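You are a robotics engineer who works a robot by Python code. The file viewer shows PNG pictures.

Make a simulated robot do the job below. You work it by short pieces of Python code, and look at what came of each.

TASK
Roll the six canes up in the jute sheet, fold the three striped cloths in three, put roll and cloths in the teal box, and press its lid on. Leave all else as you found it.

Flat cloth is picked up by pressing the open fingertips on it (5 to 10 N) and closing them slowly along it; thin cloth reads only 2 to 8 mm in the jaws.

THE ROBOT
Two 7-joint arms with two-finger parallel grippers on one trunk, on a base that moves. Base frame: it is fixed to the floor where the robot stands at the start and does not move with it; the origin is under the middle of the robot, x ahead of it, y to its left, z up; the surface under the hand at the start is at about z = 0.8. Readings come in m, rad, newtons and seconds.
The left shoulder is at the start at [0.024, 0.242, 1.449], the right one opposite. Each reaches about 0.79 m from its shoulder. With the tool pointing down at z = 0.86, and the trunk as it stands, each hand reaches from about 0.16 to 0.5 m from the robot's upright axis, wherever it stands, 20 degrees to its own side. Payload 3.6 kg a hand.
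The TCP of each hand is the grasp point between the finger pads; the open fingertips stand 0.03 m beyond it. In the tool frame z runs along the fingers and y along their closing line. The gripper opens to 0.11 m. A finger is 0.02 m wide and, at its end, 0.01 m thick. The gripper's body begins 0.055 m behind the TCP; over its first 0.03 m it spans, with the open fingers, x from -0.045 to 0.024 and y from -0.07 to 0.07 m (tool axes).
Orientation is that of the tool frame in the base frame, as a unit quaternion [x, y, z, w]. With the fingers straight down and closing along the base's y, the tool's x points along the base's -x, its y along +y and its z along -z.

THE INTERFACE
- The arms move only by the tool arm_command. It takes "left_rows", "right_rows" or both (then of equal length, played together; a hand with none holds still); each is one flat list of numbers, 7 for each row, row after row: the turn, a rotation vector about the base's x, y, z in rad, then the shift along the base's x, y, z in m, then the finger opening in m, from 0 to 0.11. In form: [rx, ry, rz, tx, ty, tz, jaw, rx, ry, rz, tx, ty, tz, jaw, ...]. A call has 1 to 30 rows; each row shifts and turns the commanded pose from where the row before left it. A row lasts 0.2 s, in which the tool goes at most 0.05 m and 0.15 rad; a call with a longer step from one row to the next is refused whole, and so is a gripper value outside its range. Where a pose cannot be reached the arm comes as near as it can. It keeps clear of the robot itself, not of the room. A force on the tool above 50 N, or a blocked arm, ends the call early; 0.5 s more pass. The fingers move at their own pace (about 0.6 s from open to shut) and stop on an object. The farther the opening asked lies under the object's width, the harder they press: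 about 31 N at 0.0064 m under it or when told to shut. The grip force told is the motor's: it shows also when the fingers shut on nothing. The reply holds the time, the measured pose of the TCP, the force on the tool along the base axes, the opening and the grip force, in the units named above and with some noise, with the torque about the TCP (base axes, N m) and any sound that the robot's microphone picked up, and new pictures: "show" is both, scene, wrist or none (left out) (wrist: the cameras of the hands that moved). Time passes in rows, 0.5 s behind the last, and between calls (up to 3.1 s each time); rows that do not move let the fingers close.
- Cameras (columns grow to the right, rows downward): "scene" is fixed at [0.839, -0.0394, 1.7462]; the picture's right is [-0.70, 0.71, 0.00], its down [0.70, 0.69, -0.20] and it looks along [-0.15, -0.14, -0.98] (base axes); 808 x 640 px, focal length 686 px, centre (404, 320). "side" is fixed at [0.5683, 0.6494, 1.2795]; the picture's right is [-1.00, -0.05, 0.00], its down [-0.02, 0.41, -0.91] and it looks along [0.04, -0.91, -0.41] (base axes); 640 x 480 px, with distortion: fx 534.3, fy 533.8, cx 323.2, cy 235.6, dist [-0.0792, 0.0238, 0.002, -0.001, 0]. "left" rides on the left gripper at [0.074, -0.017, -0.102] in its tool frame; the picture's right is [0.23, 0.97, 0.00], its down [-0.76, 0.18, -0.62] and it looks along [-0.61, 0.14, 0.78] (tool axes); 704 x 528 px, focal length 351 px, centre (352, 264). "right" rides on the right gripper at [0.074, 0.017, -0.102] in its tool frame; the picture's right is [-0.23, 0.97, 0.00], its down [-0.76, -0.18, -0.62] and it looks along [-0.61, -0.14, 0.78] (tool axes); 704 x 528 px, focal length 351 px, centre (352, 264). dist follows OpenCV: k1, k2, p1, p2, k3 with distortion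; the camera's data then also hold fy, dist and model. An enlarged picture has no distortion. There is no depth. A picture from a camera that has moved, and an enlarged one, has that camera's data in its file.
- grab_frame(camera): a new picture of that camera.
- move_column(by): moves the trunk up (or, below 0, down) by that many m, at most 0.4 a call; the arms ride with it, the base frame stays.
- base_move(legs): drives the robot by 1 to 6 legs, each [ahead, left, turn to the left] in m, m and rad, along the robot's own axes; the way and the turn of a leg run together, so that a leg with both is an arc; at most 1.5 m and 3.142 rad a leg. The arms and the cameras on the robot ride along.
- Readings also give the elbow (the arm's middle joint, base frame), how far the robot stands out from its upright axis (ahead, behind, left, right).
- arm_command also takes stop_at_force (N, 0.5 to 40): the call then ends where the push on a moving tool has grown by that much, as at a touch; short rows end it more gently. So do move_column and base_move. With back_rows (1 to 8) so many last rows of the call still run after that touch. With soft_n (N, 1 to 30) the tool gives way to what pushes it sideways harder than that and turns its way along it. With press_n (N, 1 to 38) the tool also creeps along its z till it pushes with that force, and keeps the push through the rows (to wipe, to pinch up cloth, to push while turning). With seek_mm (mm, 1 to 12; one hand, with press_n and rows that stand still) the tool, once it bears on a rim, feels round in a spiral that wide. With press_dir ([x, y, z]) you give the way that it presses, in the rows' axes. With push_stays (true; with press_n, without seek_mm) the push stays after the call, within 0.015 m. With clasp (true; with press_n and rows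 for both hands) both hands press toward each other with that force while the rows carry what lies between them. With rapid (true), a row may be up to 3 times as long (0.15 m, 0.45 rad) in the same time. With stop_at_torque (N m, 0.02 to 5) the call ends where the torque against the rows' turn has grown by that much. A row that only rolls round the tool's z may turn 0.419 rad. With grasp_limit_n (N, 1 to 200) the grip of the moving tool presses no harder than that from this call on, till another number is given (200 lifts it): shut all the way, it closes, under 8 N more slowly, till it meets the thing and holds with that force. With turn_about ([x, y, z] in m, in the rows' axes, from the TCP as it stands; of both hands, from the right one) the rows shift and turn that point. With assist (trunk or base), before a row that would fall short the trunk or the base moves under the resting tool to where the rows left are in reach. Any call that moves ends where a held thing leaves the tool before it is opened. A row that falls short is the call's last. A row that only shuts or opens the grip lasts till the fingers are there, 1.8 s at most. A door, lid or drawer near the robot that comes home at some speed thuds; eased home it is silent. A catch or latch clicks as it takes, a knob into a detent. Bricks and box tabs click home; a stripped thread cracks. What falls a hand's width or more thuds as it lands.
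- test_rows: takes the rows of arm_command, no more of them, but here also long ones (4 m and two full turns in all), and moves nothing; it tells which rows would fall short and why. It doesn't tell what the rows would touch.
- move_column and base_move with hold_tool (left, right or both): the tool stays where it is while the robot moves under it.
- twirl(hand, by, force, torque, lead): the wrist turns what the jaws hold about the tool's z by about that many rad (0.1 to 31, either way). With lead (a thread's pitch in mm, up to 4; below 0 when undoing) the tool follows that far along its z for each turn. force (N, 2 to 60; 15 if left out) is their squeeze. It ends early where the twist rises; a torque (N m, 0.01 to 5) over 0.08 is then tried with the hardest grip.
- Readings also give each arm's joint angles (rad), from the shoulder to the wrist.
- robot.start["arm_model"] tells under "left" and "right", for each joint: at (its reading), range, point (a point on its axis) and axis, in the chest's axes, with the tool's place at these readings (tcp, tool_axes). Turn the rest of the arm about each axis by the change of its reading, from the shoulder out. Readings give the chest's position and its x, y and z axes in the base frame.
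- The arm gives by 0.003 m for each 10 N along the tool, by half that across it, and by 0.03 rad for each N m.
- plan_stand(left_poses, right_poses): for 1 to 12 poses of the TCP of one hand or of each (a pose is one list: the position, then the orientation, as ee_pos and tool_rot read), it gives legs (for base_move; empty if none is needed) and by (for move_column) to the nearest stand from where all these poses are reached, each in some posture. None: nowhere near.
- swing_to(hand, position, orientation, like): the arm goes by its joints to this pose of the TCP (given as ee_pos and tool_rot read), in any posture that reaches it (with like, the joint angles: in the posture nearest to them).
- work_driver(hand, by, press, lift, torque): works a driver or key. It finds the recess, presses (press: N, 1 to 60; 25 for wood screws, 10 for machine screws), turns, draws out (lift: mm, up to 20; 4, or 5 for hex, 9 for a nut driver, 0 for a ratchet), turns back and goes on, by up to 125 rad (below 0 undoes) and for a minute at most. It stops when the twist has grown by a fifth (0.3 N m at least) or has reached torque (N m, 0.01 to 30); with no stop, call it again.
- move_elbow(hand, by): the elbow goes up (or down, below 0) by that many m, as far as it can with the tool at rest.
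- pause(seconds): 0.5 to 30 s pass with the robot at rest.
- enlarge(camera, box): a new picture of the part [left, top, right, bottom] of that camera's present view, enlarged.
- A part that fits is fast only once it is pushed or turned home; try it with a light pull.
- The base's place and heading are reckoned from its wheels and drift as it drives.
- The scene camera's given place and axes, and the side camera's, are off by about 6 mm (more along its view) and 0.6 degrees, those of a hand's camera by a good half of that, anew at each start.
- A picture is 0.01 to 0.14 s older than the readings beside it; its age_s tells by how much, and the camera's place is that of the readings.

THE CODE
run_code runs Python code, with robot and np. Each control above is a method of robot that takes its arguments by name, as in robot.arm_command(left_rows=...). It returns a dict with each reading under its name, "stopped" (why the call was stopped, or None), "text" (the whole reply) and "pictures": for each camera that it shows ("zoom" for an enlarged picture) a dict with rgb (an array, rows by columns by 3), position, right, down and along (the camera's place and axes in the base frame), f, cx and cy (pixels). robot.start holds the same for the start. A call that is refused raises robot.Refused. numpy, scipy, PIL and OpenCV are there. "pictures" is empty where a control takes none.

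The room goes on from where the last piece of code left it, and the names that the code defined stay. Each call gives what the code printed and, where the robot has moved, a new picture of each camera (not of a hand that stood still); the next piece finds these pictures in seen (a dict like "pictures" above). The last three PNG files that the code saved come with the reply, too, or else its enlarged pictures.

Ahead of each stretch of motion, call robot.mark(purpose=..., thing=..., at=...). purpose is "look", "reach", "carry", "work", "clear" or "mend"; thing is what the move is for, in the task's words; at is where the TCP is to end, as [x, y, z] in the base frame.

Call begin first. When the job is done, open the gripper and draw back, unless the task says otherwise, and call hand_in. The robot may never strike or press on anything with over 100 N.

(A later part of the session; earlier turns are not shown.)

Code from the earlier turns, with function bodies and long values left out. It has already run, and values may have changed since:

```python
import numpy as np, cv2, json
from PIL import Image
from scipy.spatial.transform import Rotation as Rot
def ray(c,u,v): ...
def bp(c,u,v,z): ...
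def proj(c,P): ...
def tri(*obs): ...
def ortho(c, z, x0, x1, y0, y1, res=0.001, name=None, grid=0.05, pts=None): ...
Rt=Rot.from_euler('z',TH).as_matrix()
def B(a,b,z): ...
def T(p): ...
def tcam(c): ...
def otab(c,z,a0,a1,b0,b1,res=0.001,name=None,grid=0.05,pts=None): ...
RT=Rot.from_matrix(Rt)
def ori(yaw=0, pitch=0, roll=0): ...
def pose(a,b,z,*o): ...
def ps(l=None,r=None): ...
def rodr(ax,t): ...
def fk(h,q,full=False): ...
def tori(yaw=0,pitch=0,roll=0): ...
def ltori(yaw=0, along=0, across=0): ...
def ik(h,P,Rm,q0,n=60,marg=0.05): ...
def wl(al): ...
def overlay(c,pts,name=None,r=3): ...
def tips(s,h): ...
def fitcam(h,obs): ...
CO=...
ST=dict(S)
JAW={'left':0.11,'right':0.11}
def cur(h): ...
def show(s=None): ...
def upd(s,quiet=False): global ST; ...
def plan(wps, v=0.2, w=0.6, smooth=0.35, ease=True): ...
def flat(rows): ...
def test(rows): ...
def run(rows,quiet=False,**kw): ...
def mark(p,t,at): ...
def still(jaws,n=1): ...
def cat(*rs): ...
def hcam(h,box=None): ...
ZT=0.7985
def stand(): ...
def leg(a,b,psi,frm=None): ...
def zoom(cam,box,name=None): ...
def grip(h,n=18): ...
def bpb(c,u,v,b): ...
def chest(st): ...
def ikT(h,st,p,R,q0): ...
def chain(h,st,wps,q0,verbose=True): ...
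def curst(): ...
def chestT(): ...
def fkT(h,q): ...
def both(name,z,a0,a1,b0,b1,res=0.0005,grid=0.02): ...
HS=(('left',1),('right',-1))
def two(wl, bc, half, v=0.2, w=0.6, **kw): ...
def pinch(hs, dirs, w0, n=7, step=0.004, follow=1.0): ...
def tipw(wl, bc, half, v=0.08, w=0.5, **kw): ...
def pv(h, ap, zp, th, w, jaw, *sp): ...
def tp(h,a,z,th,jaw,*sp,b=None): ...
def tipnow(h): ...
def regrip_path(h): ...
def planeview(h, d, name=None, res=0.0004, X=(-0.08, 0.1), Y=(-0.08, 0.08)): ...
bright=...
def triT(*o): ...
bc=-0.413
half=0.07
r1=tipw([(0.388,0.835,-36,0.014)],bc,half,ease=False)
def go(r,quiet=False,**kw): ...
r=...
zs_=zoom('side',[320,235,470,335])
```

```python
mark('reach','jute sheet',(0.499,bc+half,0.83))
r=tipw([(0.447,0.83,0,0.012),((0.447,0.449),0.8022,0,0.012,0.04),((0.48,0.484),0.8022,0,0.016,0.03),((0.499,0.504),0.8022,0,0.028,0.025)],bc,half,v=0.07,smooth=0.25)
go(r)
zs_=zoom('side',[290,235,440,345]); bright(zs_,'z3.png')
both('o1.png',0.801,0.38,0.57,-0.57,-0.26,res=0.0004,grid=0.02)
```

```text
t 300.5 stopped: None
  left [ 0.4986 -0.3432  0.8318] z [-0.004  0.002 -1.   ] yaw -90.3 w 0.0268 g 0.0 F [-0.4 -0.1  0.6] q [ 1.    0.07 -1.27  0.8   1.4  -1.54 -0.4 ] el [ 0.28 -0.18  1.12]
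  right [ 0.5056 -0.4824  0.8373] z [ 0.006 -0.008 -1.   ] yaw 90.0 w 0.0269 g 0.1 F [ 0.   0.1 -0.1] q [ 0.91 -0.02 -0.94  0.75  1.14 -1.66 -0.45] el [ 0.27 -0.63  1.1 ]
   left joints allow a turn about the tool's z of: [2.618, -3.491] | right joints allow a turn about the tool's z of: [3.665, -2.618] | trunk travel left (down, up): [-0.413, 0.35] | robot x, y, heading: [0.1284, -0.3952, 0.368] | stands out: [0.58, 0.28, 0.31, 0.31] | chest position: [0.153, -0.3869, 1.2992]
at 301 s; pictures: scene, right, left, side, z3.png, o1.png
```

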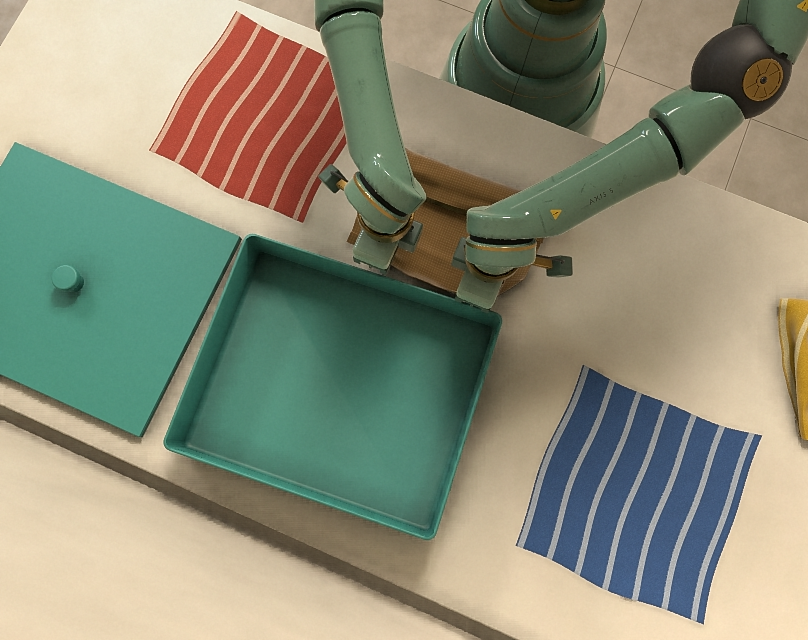

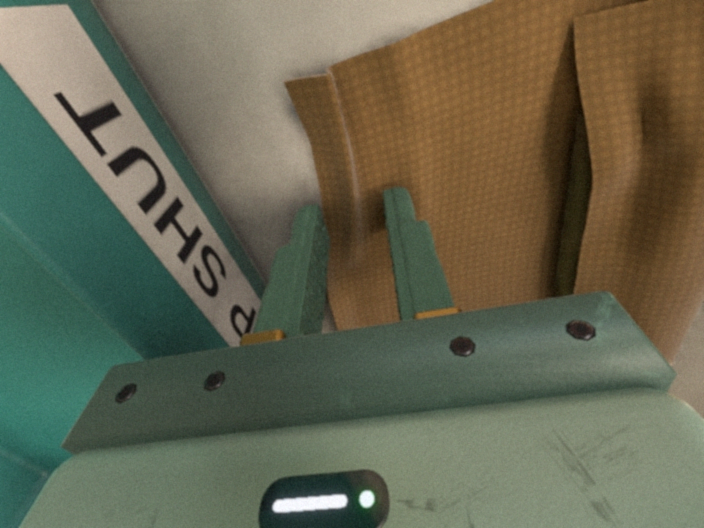

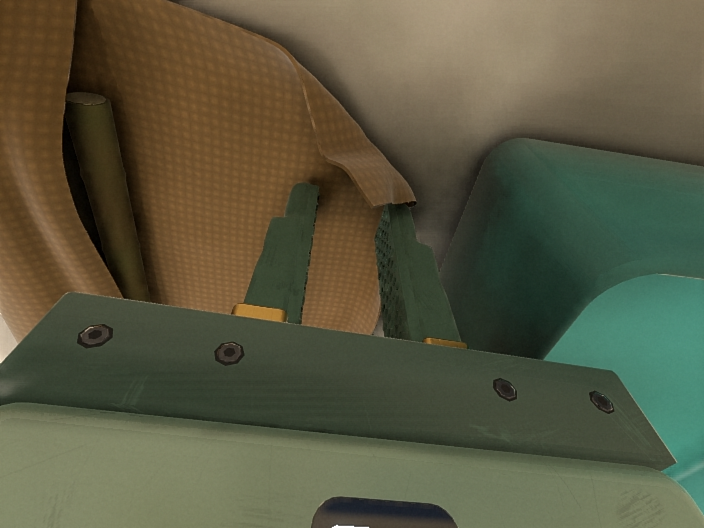

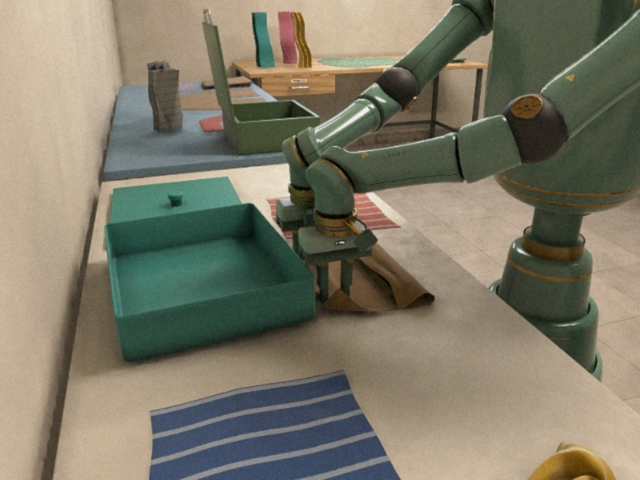

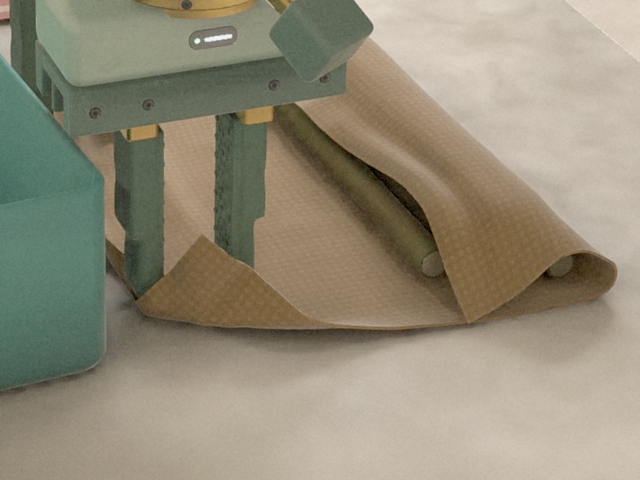

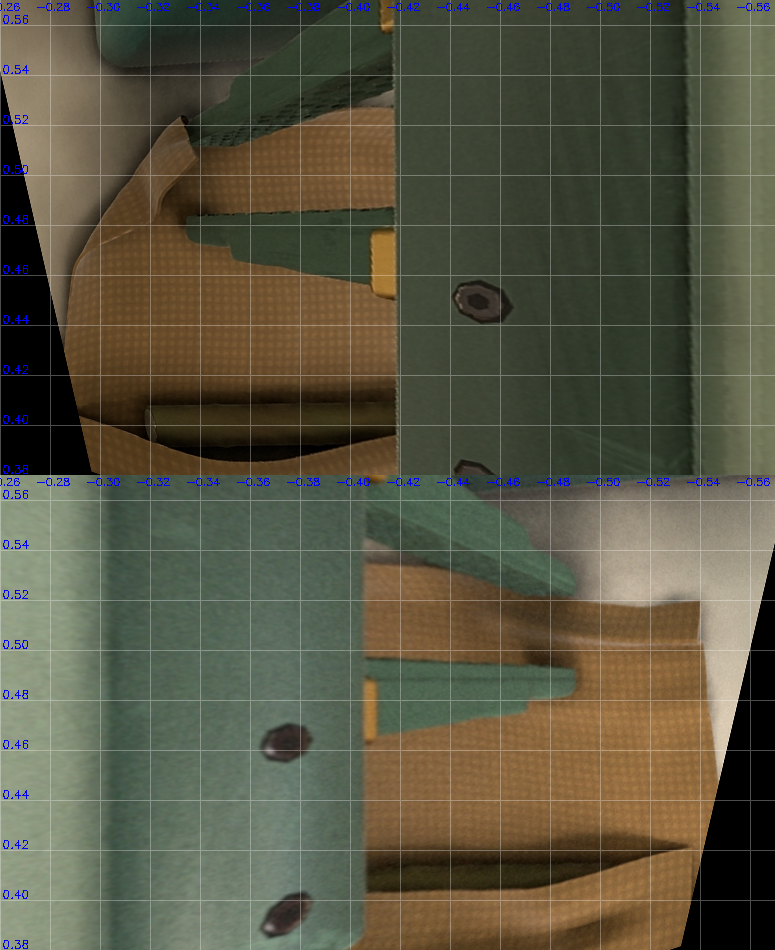

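```python
mark('work','jute sheet',(0.497,-0.315,0.83))
go(plan({'left':[tp('left',0.497,0.8022,0,0.028,b=-0.316)]},v=0.03),quiet=True)
zs_=zoom('side',[290,235,440,345]); bright(zs_,'z3.png')
otab(hcam('left'),0.801,0.38,0.57,-0.42,-0.24,0.0004,'o1.png',grid=0.02)
```

```text
at 302 s; pictures: scene, left, side, z3.png, o1.png
```

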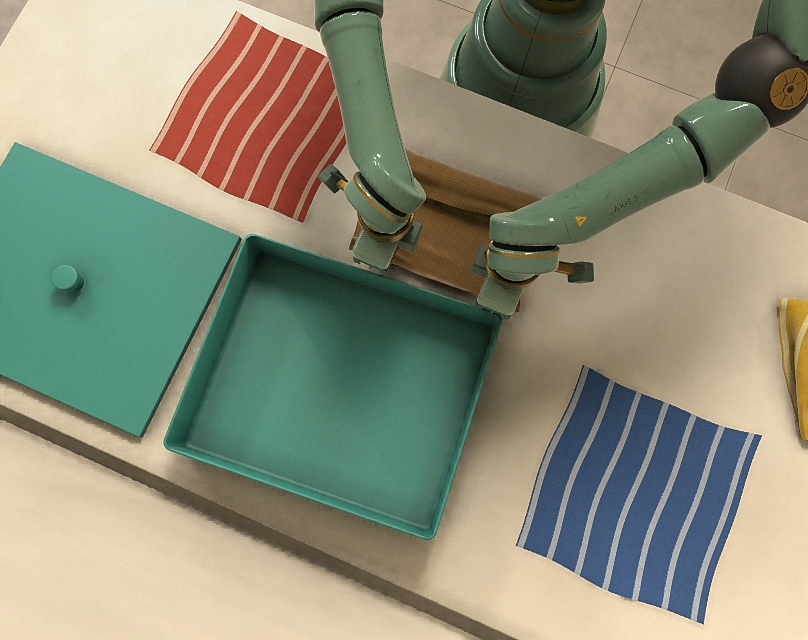

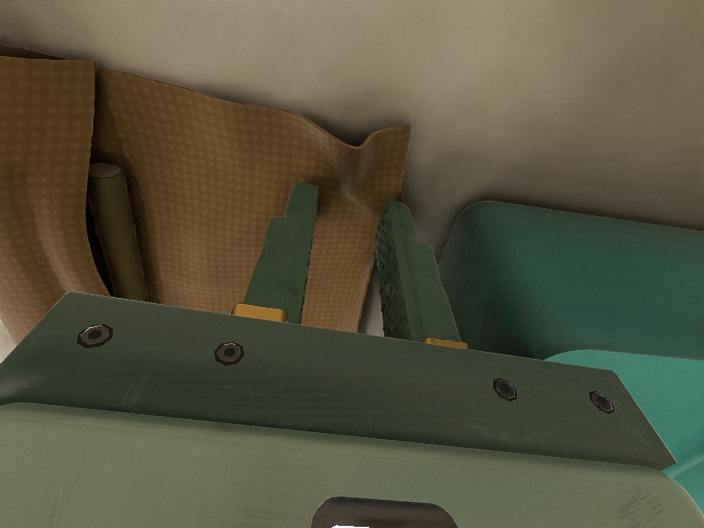

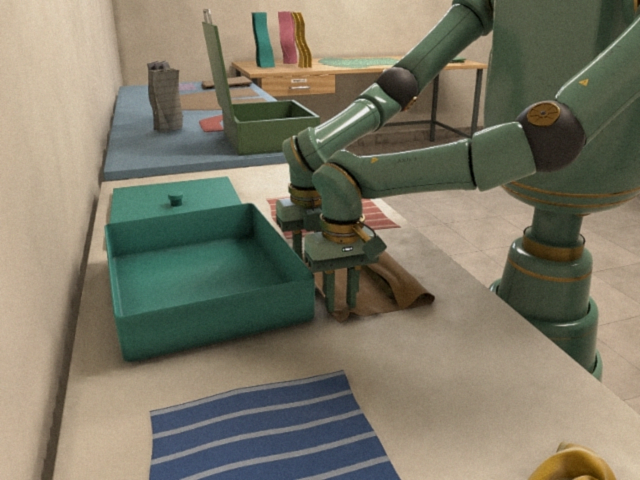

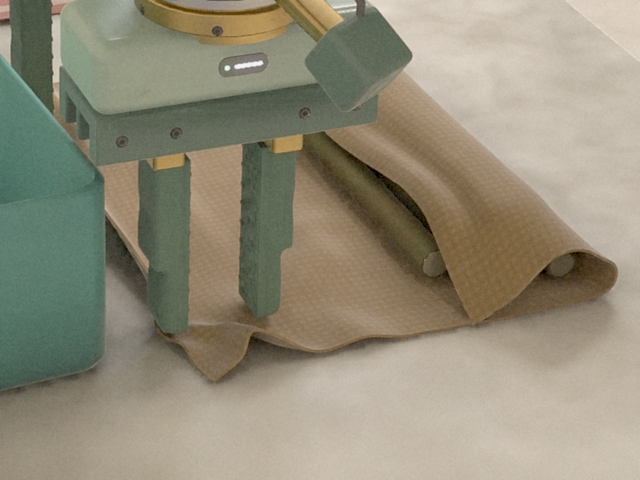

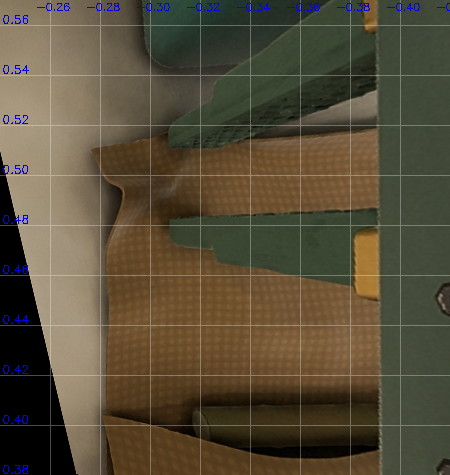

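```python
bc=(-0.316-0.4825)/2; half=(0.4825-0.316)/2
run(still({'left':0.028,'right':0.028},4),press_n=7,quiet=True)
mark('work','jute sheet',(0.315,bc+half,0.845))
pinch(('left','right'),{'left':(-1,0,0),'right':(-1,0,0)},0.028,follow=0.8)
if min(ST['left_width'],ST['right_width'])>0.001:
    D=0.005
    r=tipw([((a,a+D),z,p,0) for a,z,p in [(0.484,0.815,0),(0.47,0.845,5),(0.445,0.868,12),(0.412,0.876,20),(0.378,0.862,30),(0.352,0.840,38),(0.336,0.825,40)]],bc,half,v=0.06)
    go(r)
    zs_=zoom('side',[340,235,480,340]); bright(zs_,'z3.png'); zoom('scene',[340,80,600,290],'z1.png')
```

```text
t 310.3 stopped: None
  left [ 0.4876 -0.317   0.8279] z [ 0.008 -0.002 -1.   ] yaw -89.9 w 0.0024 g 16.2 F [ 0.1 -0.7  5.8] q [ 0.96  0.18 -1.26  0.95  1.38 -1.56 -0.36] el [ 0.27 -0.15  1.11]
  right [ 0.4967 -0.4821  0.8343] z [ 0.008 -0.002 -1.   ] yaw 90.0 w 0.0024 g 18.7 F [-0.2 -0.2  7.3] q [ 0.87  0.   -0.94  0.82  1.14 -1.68 -0.42] el [ 0.26 -0.63  1.1 ]
   left joints allow a turn about the tool's z of: [2.618, -3.491] | right joints allow a turn about the tool's z of: [3.665, -2.618] | trunk travel left (down, up): [-0.413, 0.35] | robot x, y, heading: [0.1284, -0.3952, 0.368] | stands out: [0.57, 0.28, 0.34, 0.31] | chest position: [0.152, -0.3876, 1.2995]
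t 314.9 stopped: None
  left [ 0.3159 -0.3155  0.8451] z [ 0.64  -0.001 -0.769] yaw -89.9 w 0.0024 g 15.6 F [-0.  -0.1  1.5] q [ 0.6   0.55 -1.6   1.98  0.35 -1.72  0.58] el [ 0.16 -0.03  1.06]
  right [ 0.3228 -0.4831  0.85  ] z [ 0.635 -0.001 -0.772] yaw 89.9 w 0.0024 g 19.1 F [-0.   0.4  0.2] q [ 0.37  0.42 -1.31  1.92  0.26 -1.72  0.32] el [ 0.12 -0.76  1.02]
   left joints allow a turn about the tool's z of: [4.363, -3.665] | right joints allow a turn about the tool's z of: [2.618, -4.363] | trunk travel left (down, up): [-0.413, 0.35] | robot x, y, heading: [0.1284, -0.3952, 0.368] | stands out: [0.37, 0.28, 0.44, 0.41] | chest position: [0.1529, -0.3868, 1.2996]
at 315 s; pictures: scene, right, left, side, z3.png, z1.png
```

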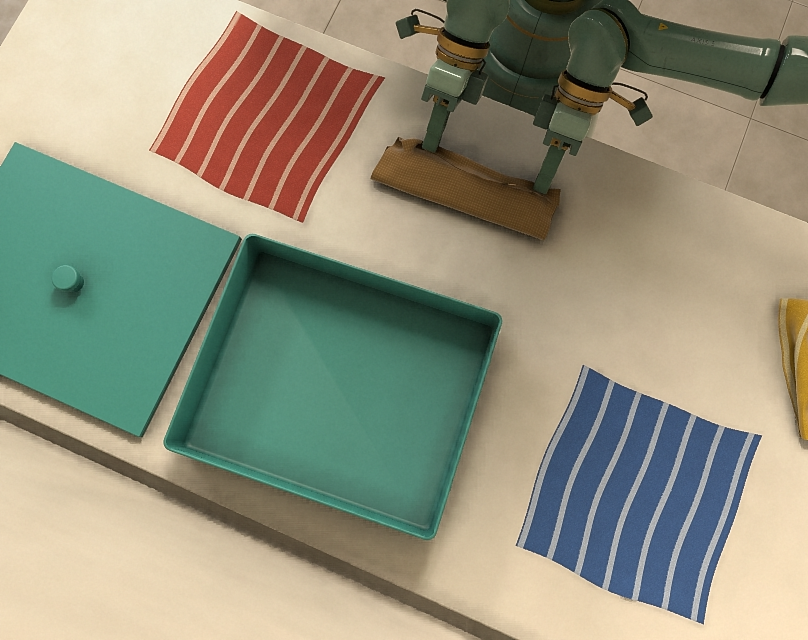

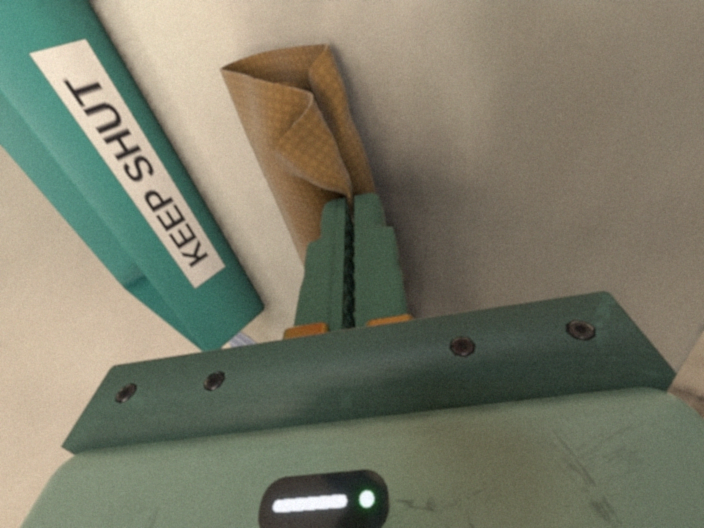

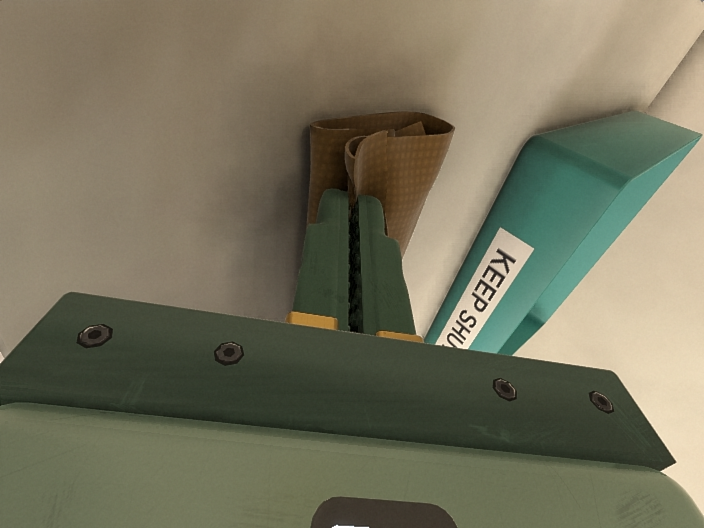

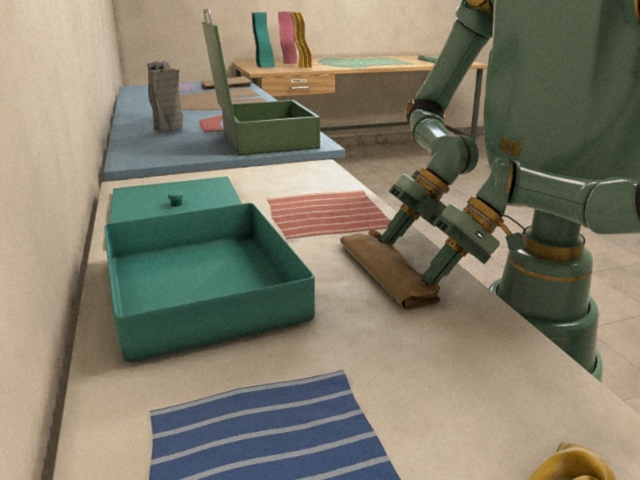

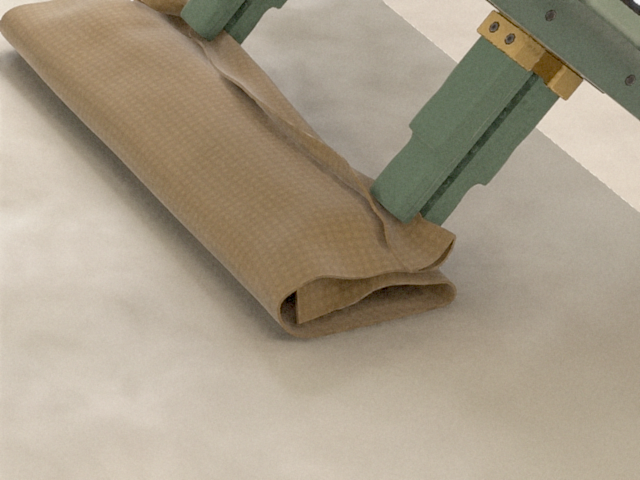

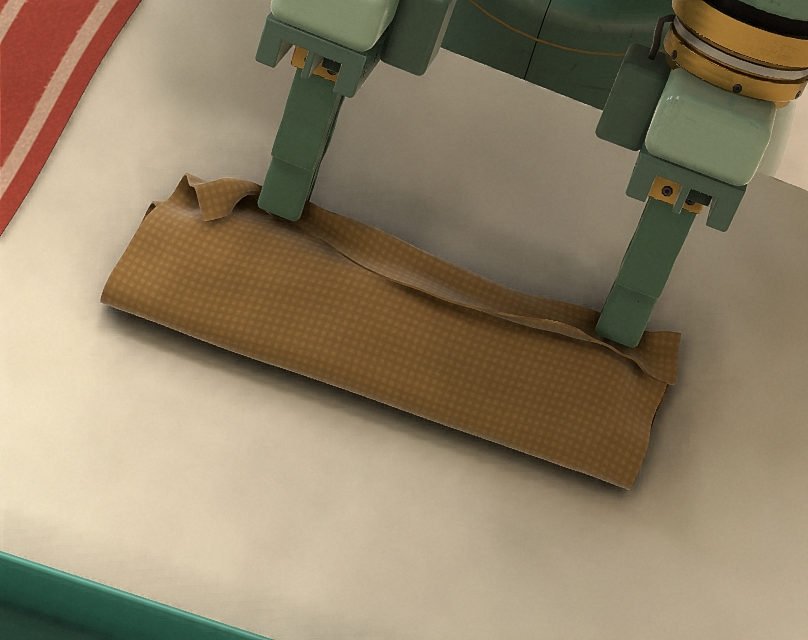

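```python
D=0.005
go(tipw([((0.329,0.329+D),0.816,40,0)],bc,half,v=0.02),quiet=True)
mark('clear','jute sheet',(0.30,bc+half,0.89))
r1=tipw([((0.333,0.333+D),0.8195,40,0.02)],bc,half,ease=False)
run(cat(r1,still({'left':0.02,'right':0.02},2)),quiet=True)
go(tipw([((0.312,0.317),0.822,40,0.022,0.04),(0.30,0.845,35,0.026,0.06),(0.31,0.875,10,0.03)],bc,half,v=0.1,w=0.6))
zs_=zoom('side',[340,235,480,340]); bright(zs_,'z3.png'); zoom('scene',[340,80,600,290],'z1.png')
both('o1.png',0.81,0.28,0.44,-0.57,-0.26,res=0.0004,grid=0.02)
```

```text
t 319.8 stopped: None
  left [ 0.3047 -0.3153  0.9044] z [ 0.177 -0.002 -0.984] yaw -90.2 w 0.0294 g 0.1 F [ 0.  -0.2  0.6] q [ 0.7   0.55 -1.3   2.09  1.26 -2.04  0.47] el [ 0.2  -0.04  1.08]
  right [ 0.307  -0.4824  0.9097] z [ 0.175 -0.    -0.985] yaw 90.3 w 0.0294 g 0.1 F [-0.1  0.1 -0.1] q [ 0.32  0.24 -0.88  2.03  1.16 -2.43  0.31] el [ 0.12 -0.71  1.01]
   left joints allow a turn about the tool's z of: [3.665, -3.142] | right joints allow a turn about the tool's z of: [1.396, -3.665] | trunk travel left (down, up): [-0.413, 0.35] | robot x, y, heading: [0.1284, -0.3952, 0.368] | stands out: [0.37, 0.28, 0.44, 0.36] | chest position: [0.1528, -0.3869, 1.2995]
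at 320 s; pictures: scene, right, left, side, z3.png, z1.png, o1.png
```

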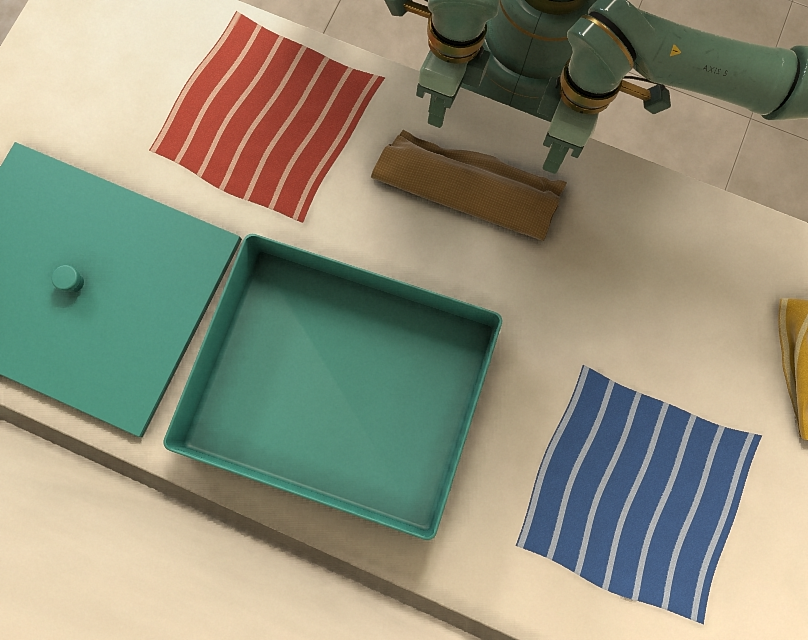

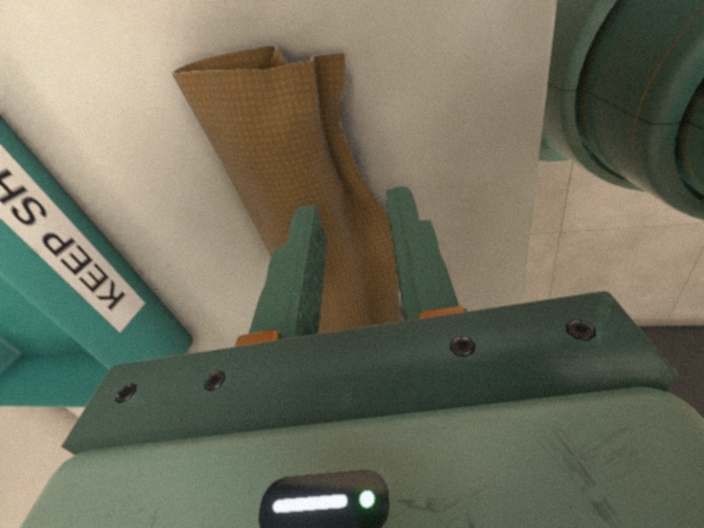

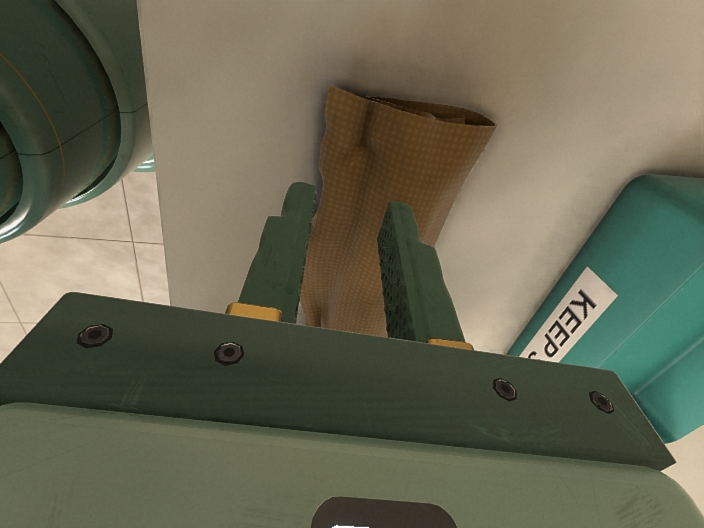

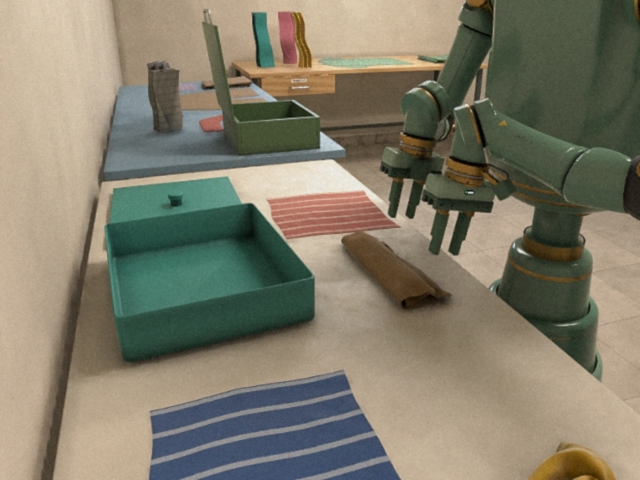

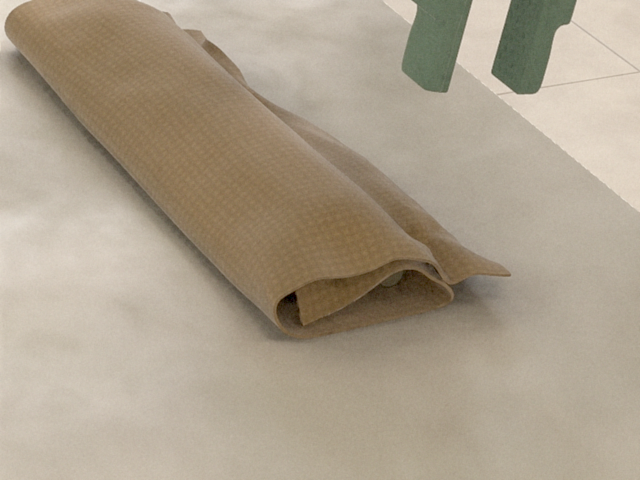

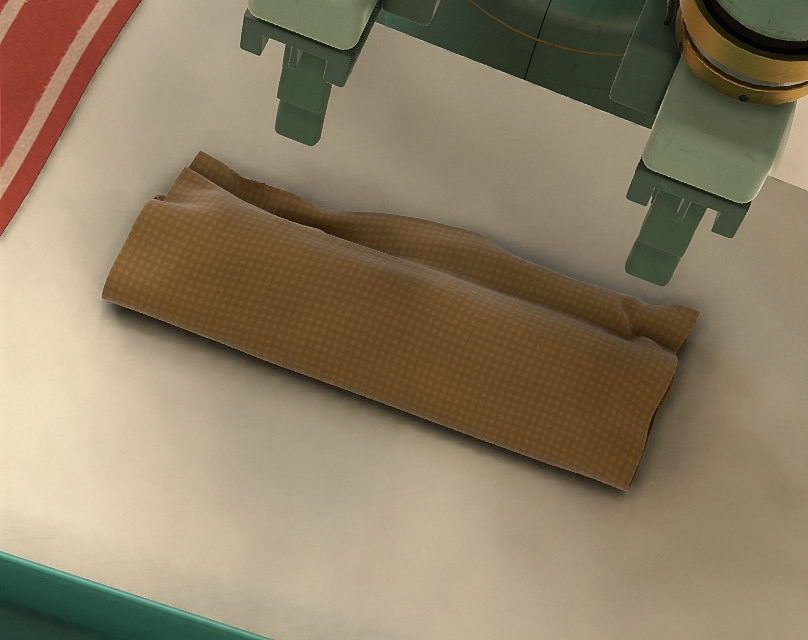

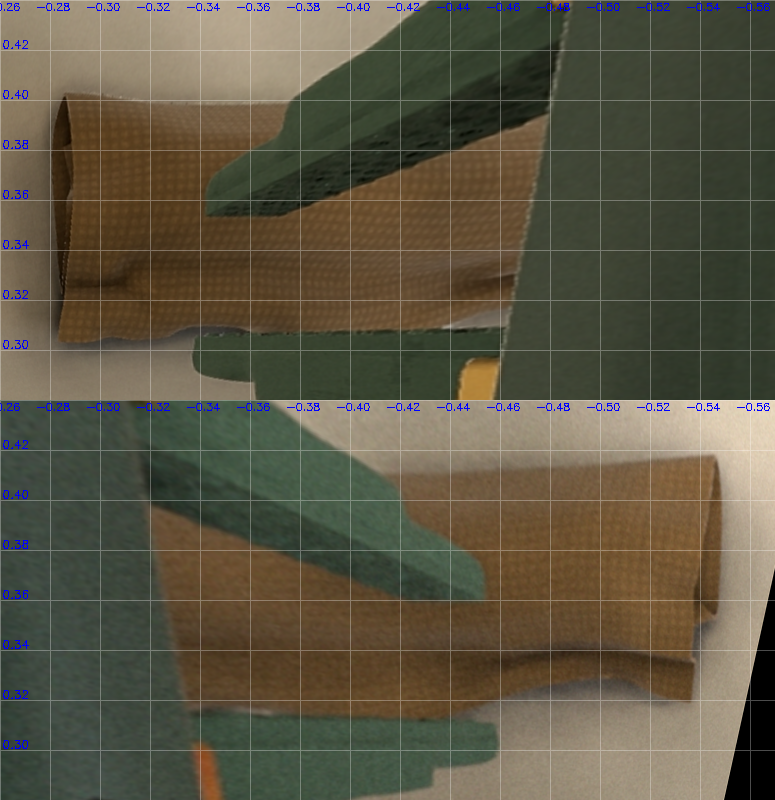

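```python
def mask_of(im,col):
    hsv=cv2.cvtColor(im,cv2.COLOR_RGB2HSV).astype(int); H,Sa,V=hsv[...,0],hsv[...,1],hsv[...,2]
    if col=='red': m=((H<8)|(H>170))&(Sa>110)
    if col=='blue': m=(H>95)&(H<125)&(Sa>60)
    if col=='yellow': m=(H>15)&(H<28)&(Sa>165)
    m=cv2.morphologyEx(m.astype(np.uint8),cv2.MORPH_CLOSE,np.ones((25,25),np.uint8))
    n,lab,st,_=cv2.connectedComponentsWithStats(m); return lab==(1+np.argmax(st[1:,4]))
z=zoom('scene',[130,0,410,235]); otab(z,0.801,0.22,0.56,-0.90,-0.56,0.0004,'o2.png',grid=0.02)
mark('reach','red cloth',(0.305,-0.63,0.905))
L=leg(-0.02,-0.73,0); print(L)
upd(robot.base_move(legs=[L])); print(stand())
both('o1.png',0.80,0.22,0.44,-0.90,-0.56,res=0.0004,grid=0.02)
```

```text
[0.002521168726006564, -0.31507284315786044, 0.00026447217080355356]
t 322.0 stopped: None
  left [ 0.3071 -0.6336  0.9042] z [ 0.176  0.    -0.984] yaw -90.1 w 0.0294 g 0.2 F [ 0.  -0.4  0.5] q [ 0.7   0.55 -1.3   2.09  1.26 -2.04  0.47] el [ 0.2  -0.35  1.08]
  right [ 0.3097 -0.8006  0.9093] z [ 0.176  0.001 -0.984] yaw 90.3 w 0.0294 g 0.1 F [ 0.1  0.2 -0.3] q [ 0.32  0.24 -0.88  2.03  1.15 -2.42  0.31] el [ 0.12 -1.03  1.  ]
   trunk travel left (down, up): [-0.413, 0.35] | robot x, y, heading: [0.248, -0.6905, 0.369] | stands out: [0.38, 0.28, 0.44, 0.36] | chest position: [0.27, -0.6836, 1.2995]
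[-0.01720532 -0.73348362  0.04214264]
at 322 s; pictures: scene, right, left, side, o2.png, o1.png
```

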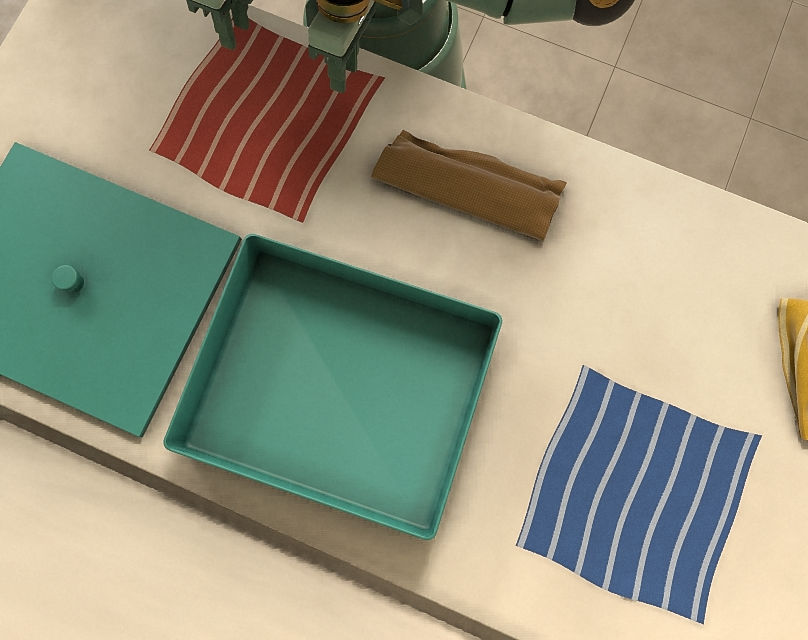

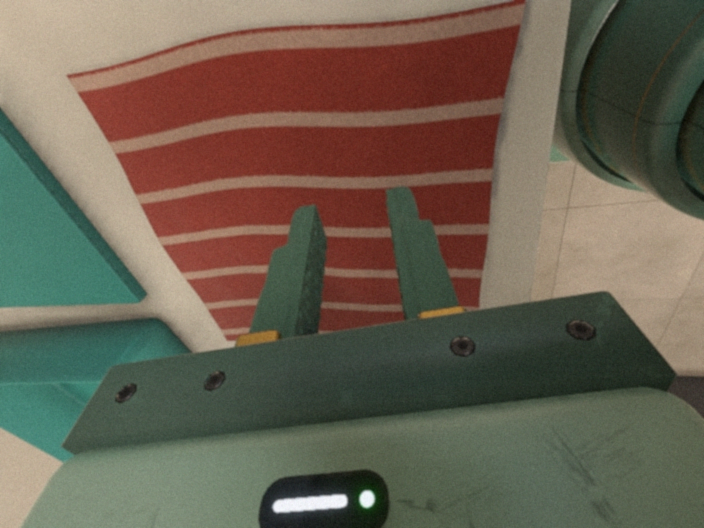

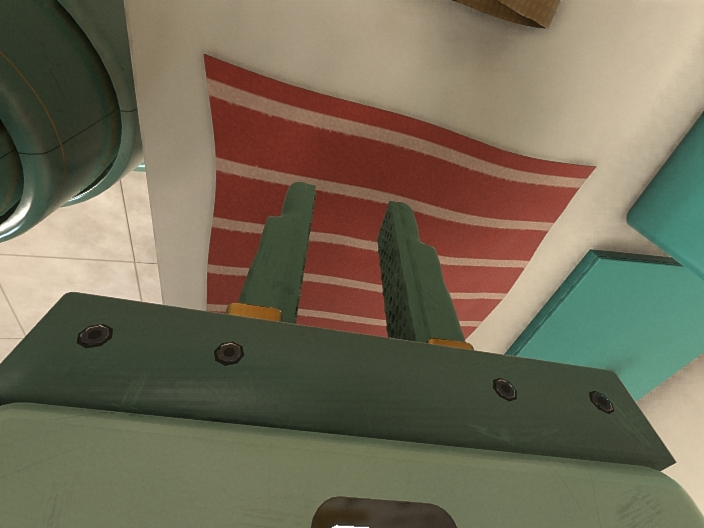

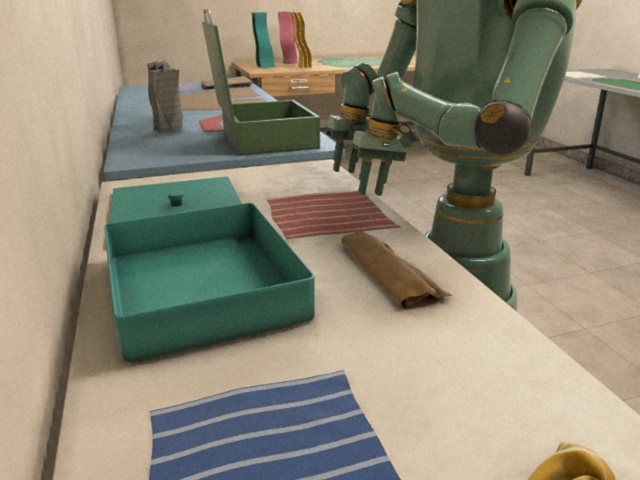

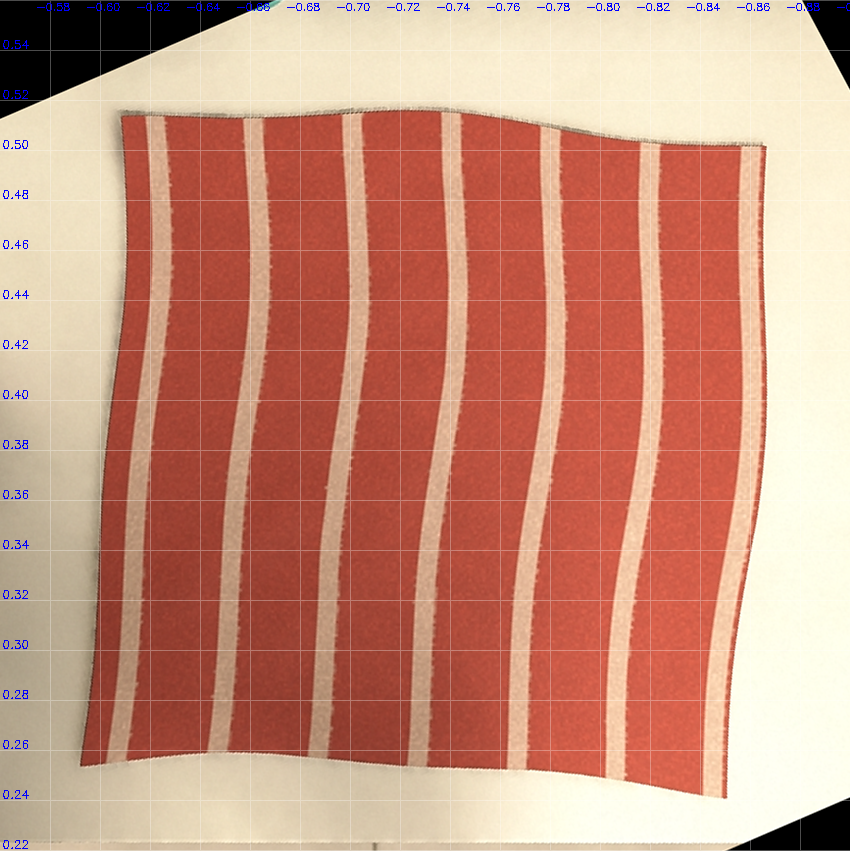

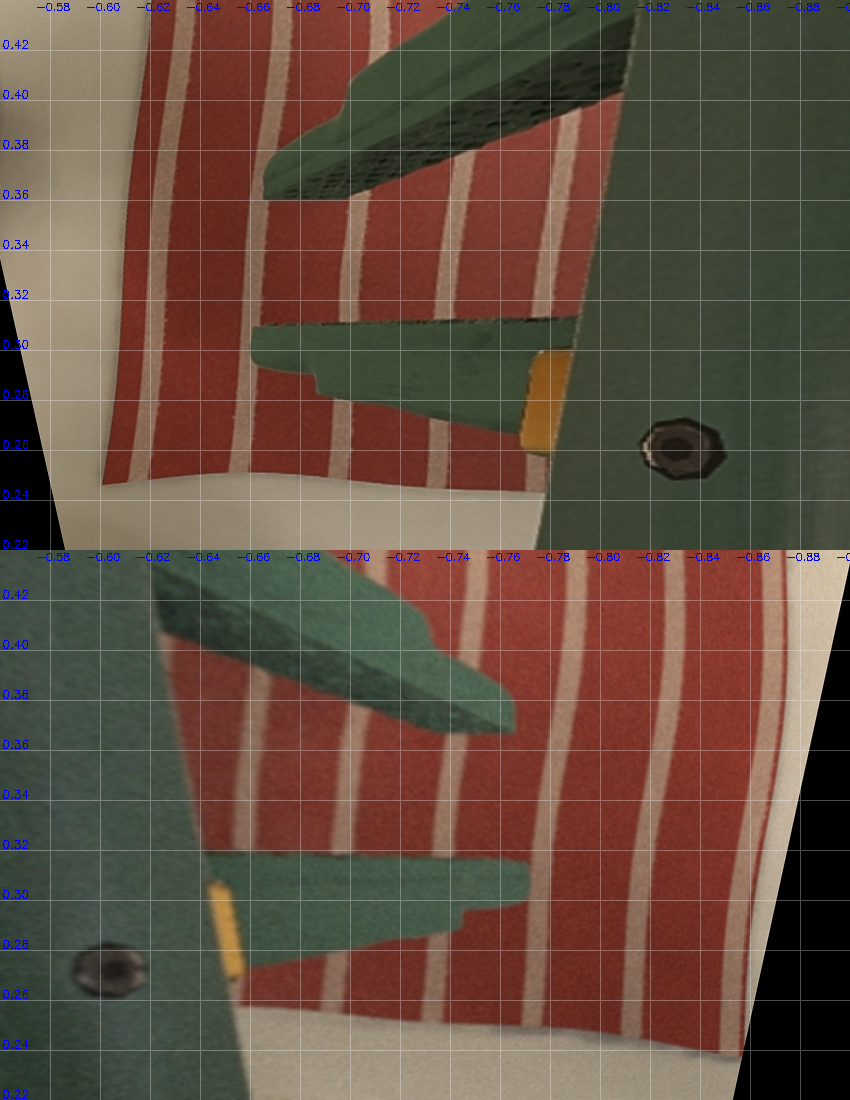

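```python
OFFH={'left':np.array([-0.008,-0.008,0.0]),'right':np.array([-0.003,-0.007,0.005])}
OFF=np.array([-0.006,-0.0075,0.0]); DA={'left':0,'right':0}; DZ={'left':0,'right':0}
def cur(h): return T(ST[h+'_ee_pos'])-OFFH[h], RT.inv()*Rot.from_quat(ST[h+'_tool_rot'])
def hcam(h,box=None):
    c=dict(robot.grab_frame(camera=h)['pictures'][h] if box is None else robot.enlarge(camera=h,box=[int(x) for x in box])['pictures']['zoom'])
    c['position']=np.array(c['position'])+Rot.from_quat(ST[h+'_tool_rot']).apply(CO[h])-Rt@OFFH[h]
    return c
def show(s=None):
    s=s or ST
    print('t',s['time'],'stopped:',s['stopped'])
    for h in ('left','right'):
        p,R=cur(h); x=R.apply([1,0,0])
        print(' ',h,'tip',(p+R.apply([0,0,0.03])).round(4),'z',R.apply([0,0,1]).round(2),'yaw %.1f'%np.degrees(np.arctan2(-x[1],-x[0])),'w',s[h+'_width'],'g',s[h+'_finger_force'],'F',T(s[h+'_wrist_force']).round(1),'q',np.round(s[h+'_joint angles'],2),'el',T(s[h+'_elbow']).round(2))
    ex=[l for l in s['text'].split('\n') if not l.startswith(('left','right_','right joints','time','chest','trunk','robot x','stands'))]
    if ex: print('  ',' | '.join(ex))
CF={}
def setframe(o,skew,half): CF.update(o=np.array(o,float),skew=skew,half=half,d=np.array([np.cos(np.radians(skew)),np.sin(np.radians(skew))]),n=np.array([-np.sin(np.radians(skew)),np.cos(np.radians(skew))]))
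def cpt(h,x,z,pitch=0,half=None):
    sg=dict(HS)[h]; xy=CF['o']+x*CF['d']+sg*(half or CF['half'])*CF['n']
    R=Rot.from_euler('z',CF['skew'],degrees=True)*tori(-90*sg,pitch)
    return np.r_[xy,ZT+z]-R.apply([0,0,0.03]),R
def cw(wl,v=0.1,w=0.6,**kw):
    # wl: (x, height of tips, pitch, jaw[,speed]) in the cloth frame; x may be a pair
    W={h:[cpt(h,x[0][i] if isinstance(x[0],tuple) else x[0],x[1],x[2])+(x[3],)+tuple(x[4:]) for x in wl] for i,(h,sg) in enumerate(HS)}
    return plan(W,v,w,**kw)
setframe((0.339,-0.7285),-3.2,0.08)
mark('reach','red cloth',cpt('left',0,0)[0])
go(cw([(0,0.04,0,0.032),(0,0.006,0,0.032,0.05)]),quiet=True)
run(still({'left':0.032,'right':0.032},5),press_n=7,quiet=True)
mark('work','red cloth',cpt('left',0,0)[0])
d3=np.r_[CF['d'],0]
pinch(('left','right'),{'left':d3,'right':d3},0.032,follow=0.0)
zoom('scene',[130,0,410,235],'z1.png');
```

```text
t 333.7 stopped: None
  left tip [ 0.3431 -0.6475  0.799 ] z [-0.   -0.01 -1.  ] yaw -93.4 w 0.0019 g 18.2 F [ 0.  -1.3  6.5] q [ 0.69  0.39 -1.29  1.66  1.28 -1.81  0.1 ] el [ 0.21 -0.4   1.06]
  right tip [ 0.3344 -0.8061  0.7986] z [ 0.01  0.01 -1.  ] yaw 87.0 w 0.0023 g 16.1 F [-0.5  2.4  7.8] q [ 0.36  0.24 -0.85  1.7   1.11 -2.11  0.07] el [ 0.13 -1.03  1.01]
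at 334 s; pictures: scene, right, left, side, z1.png
```

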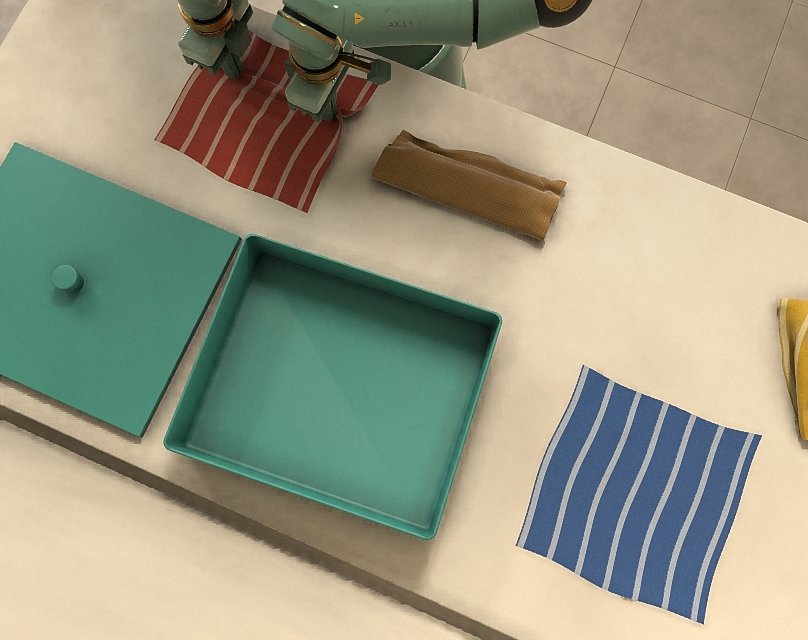

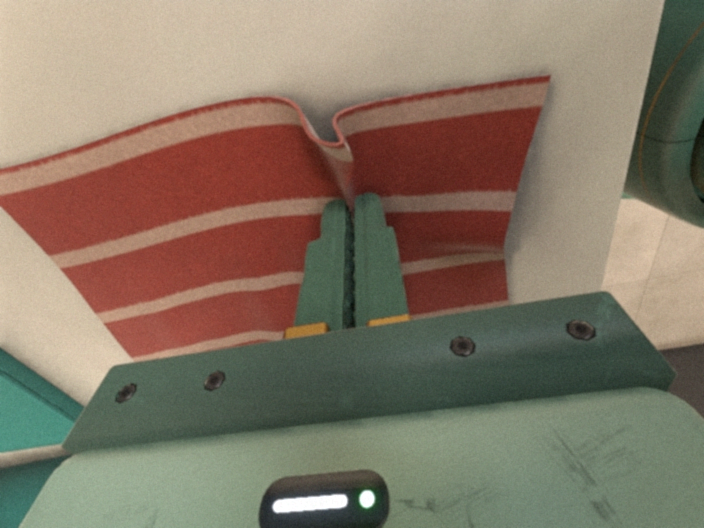

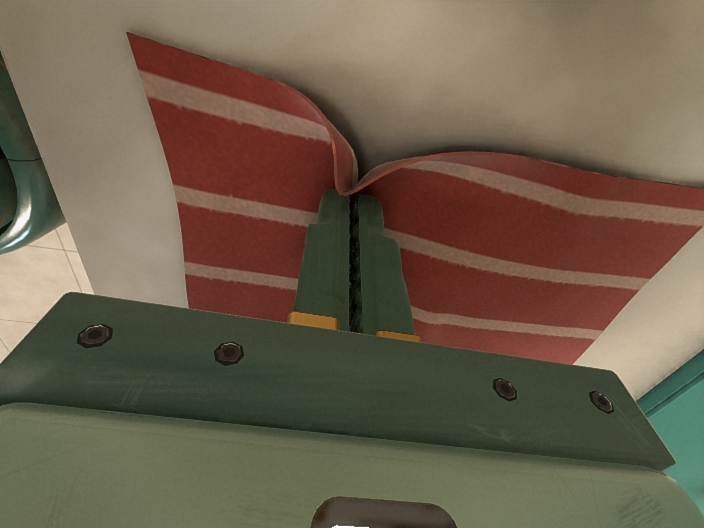

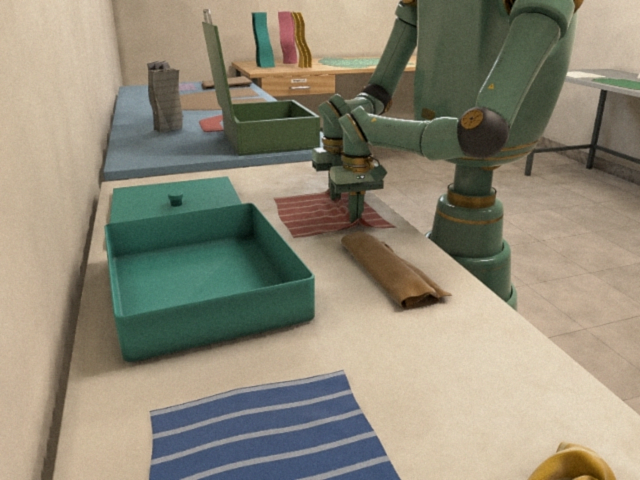

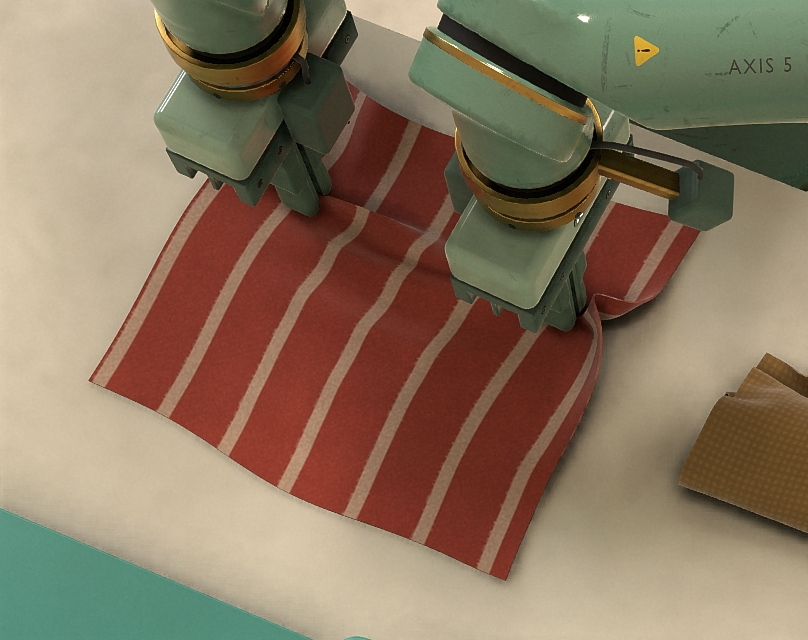

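```python
print(CF, OFFH, OFF, JAW)
show()
```

```text
{'o': array([ 0.339 , -0.7285]), 'skew': -3.2, 'half': 0.08, 'd': array([ 0.99844076, -0.0558215 ]), 'n': array([0.0558215 , 0.99844076])} {'left': array([-0.008, -0.008,  0.   ]), 'right': array([-0.003, -0.007,  0.005])} [-0.006  -0.0075  0.    ] {'left': 0.0, 'right': 0.0}
t 333.7 stopped: None
  left tip [ 0.3431 -0.6475  0.799 ] z [-0.   -0.01 -1.  ] yaw -93.4 w 0.0019 g 18.2 F [ 0.  -1.3  6.5] q [ 0.69  0.39 -1.29  1.66  1.28 -1.81  0.1 ] el [ 0.21 -0.4   1.06]
  right tip [ 0.3344 -0.8061  0.7986] z [ 0.01  0.01 -1.  ] yaw 87.0 w 0.0023 g 16.1 F [-0.5  2.4  7.8] q [ 0.36  0.24 -0.85  1.7   1.11 -2.11  0.07] el [ 0.13 -1.03  1.01]
at 334 s; pictures: none, as the robot has not moved
```

```python
c=robot.grab_frame(camera='scene')['pictures']['scene']
Image.fromarray(c['rgb']).save('s0.png')
both('b0.png',ZT,0.2,0.56,-0.9,-0.56,res=0.0006)
Image.fromarray(np.hstack([hcam('left')['rgb'],hcam('right')['rgb']])).save('h0.png')
```

```text
at 334 s; pictures: s0.png, b0.png, h0.png
```

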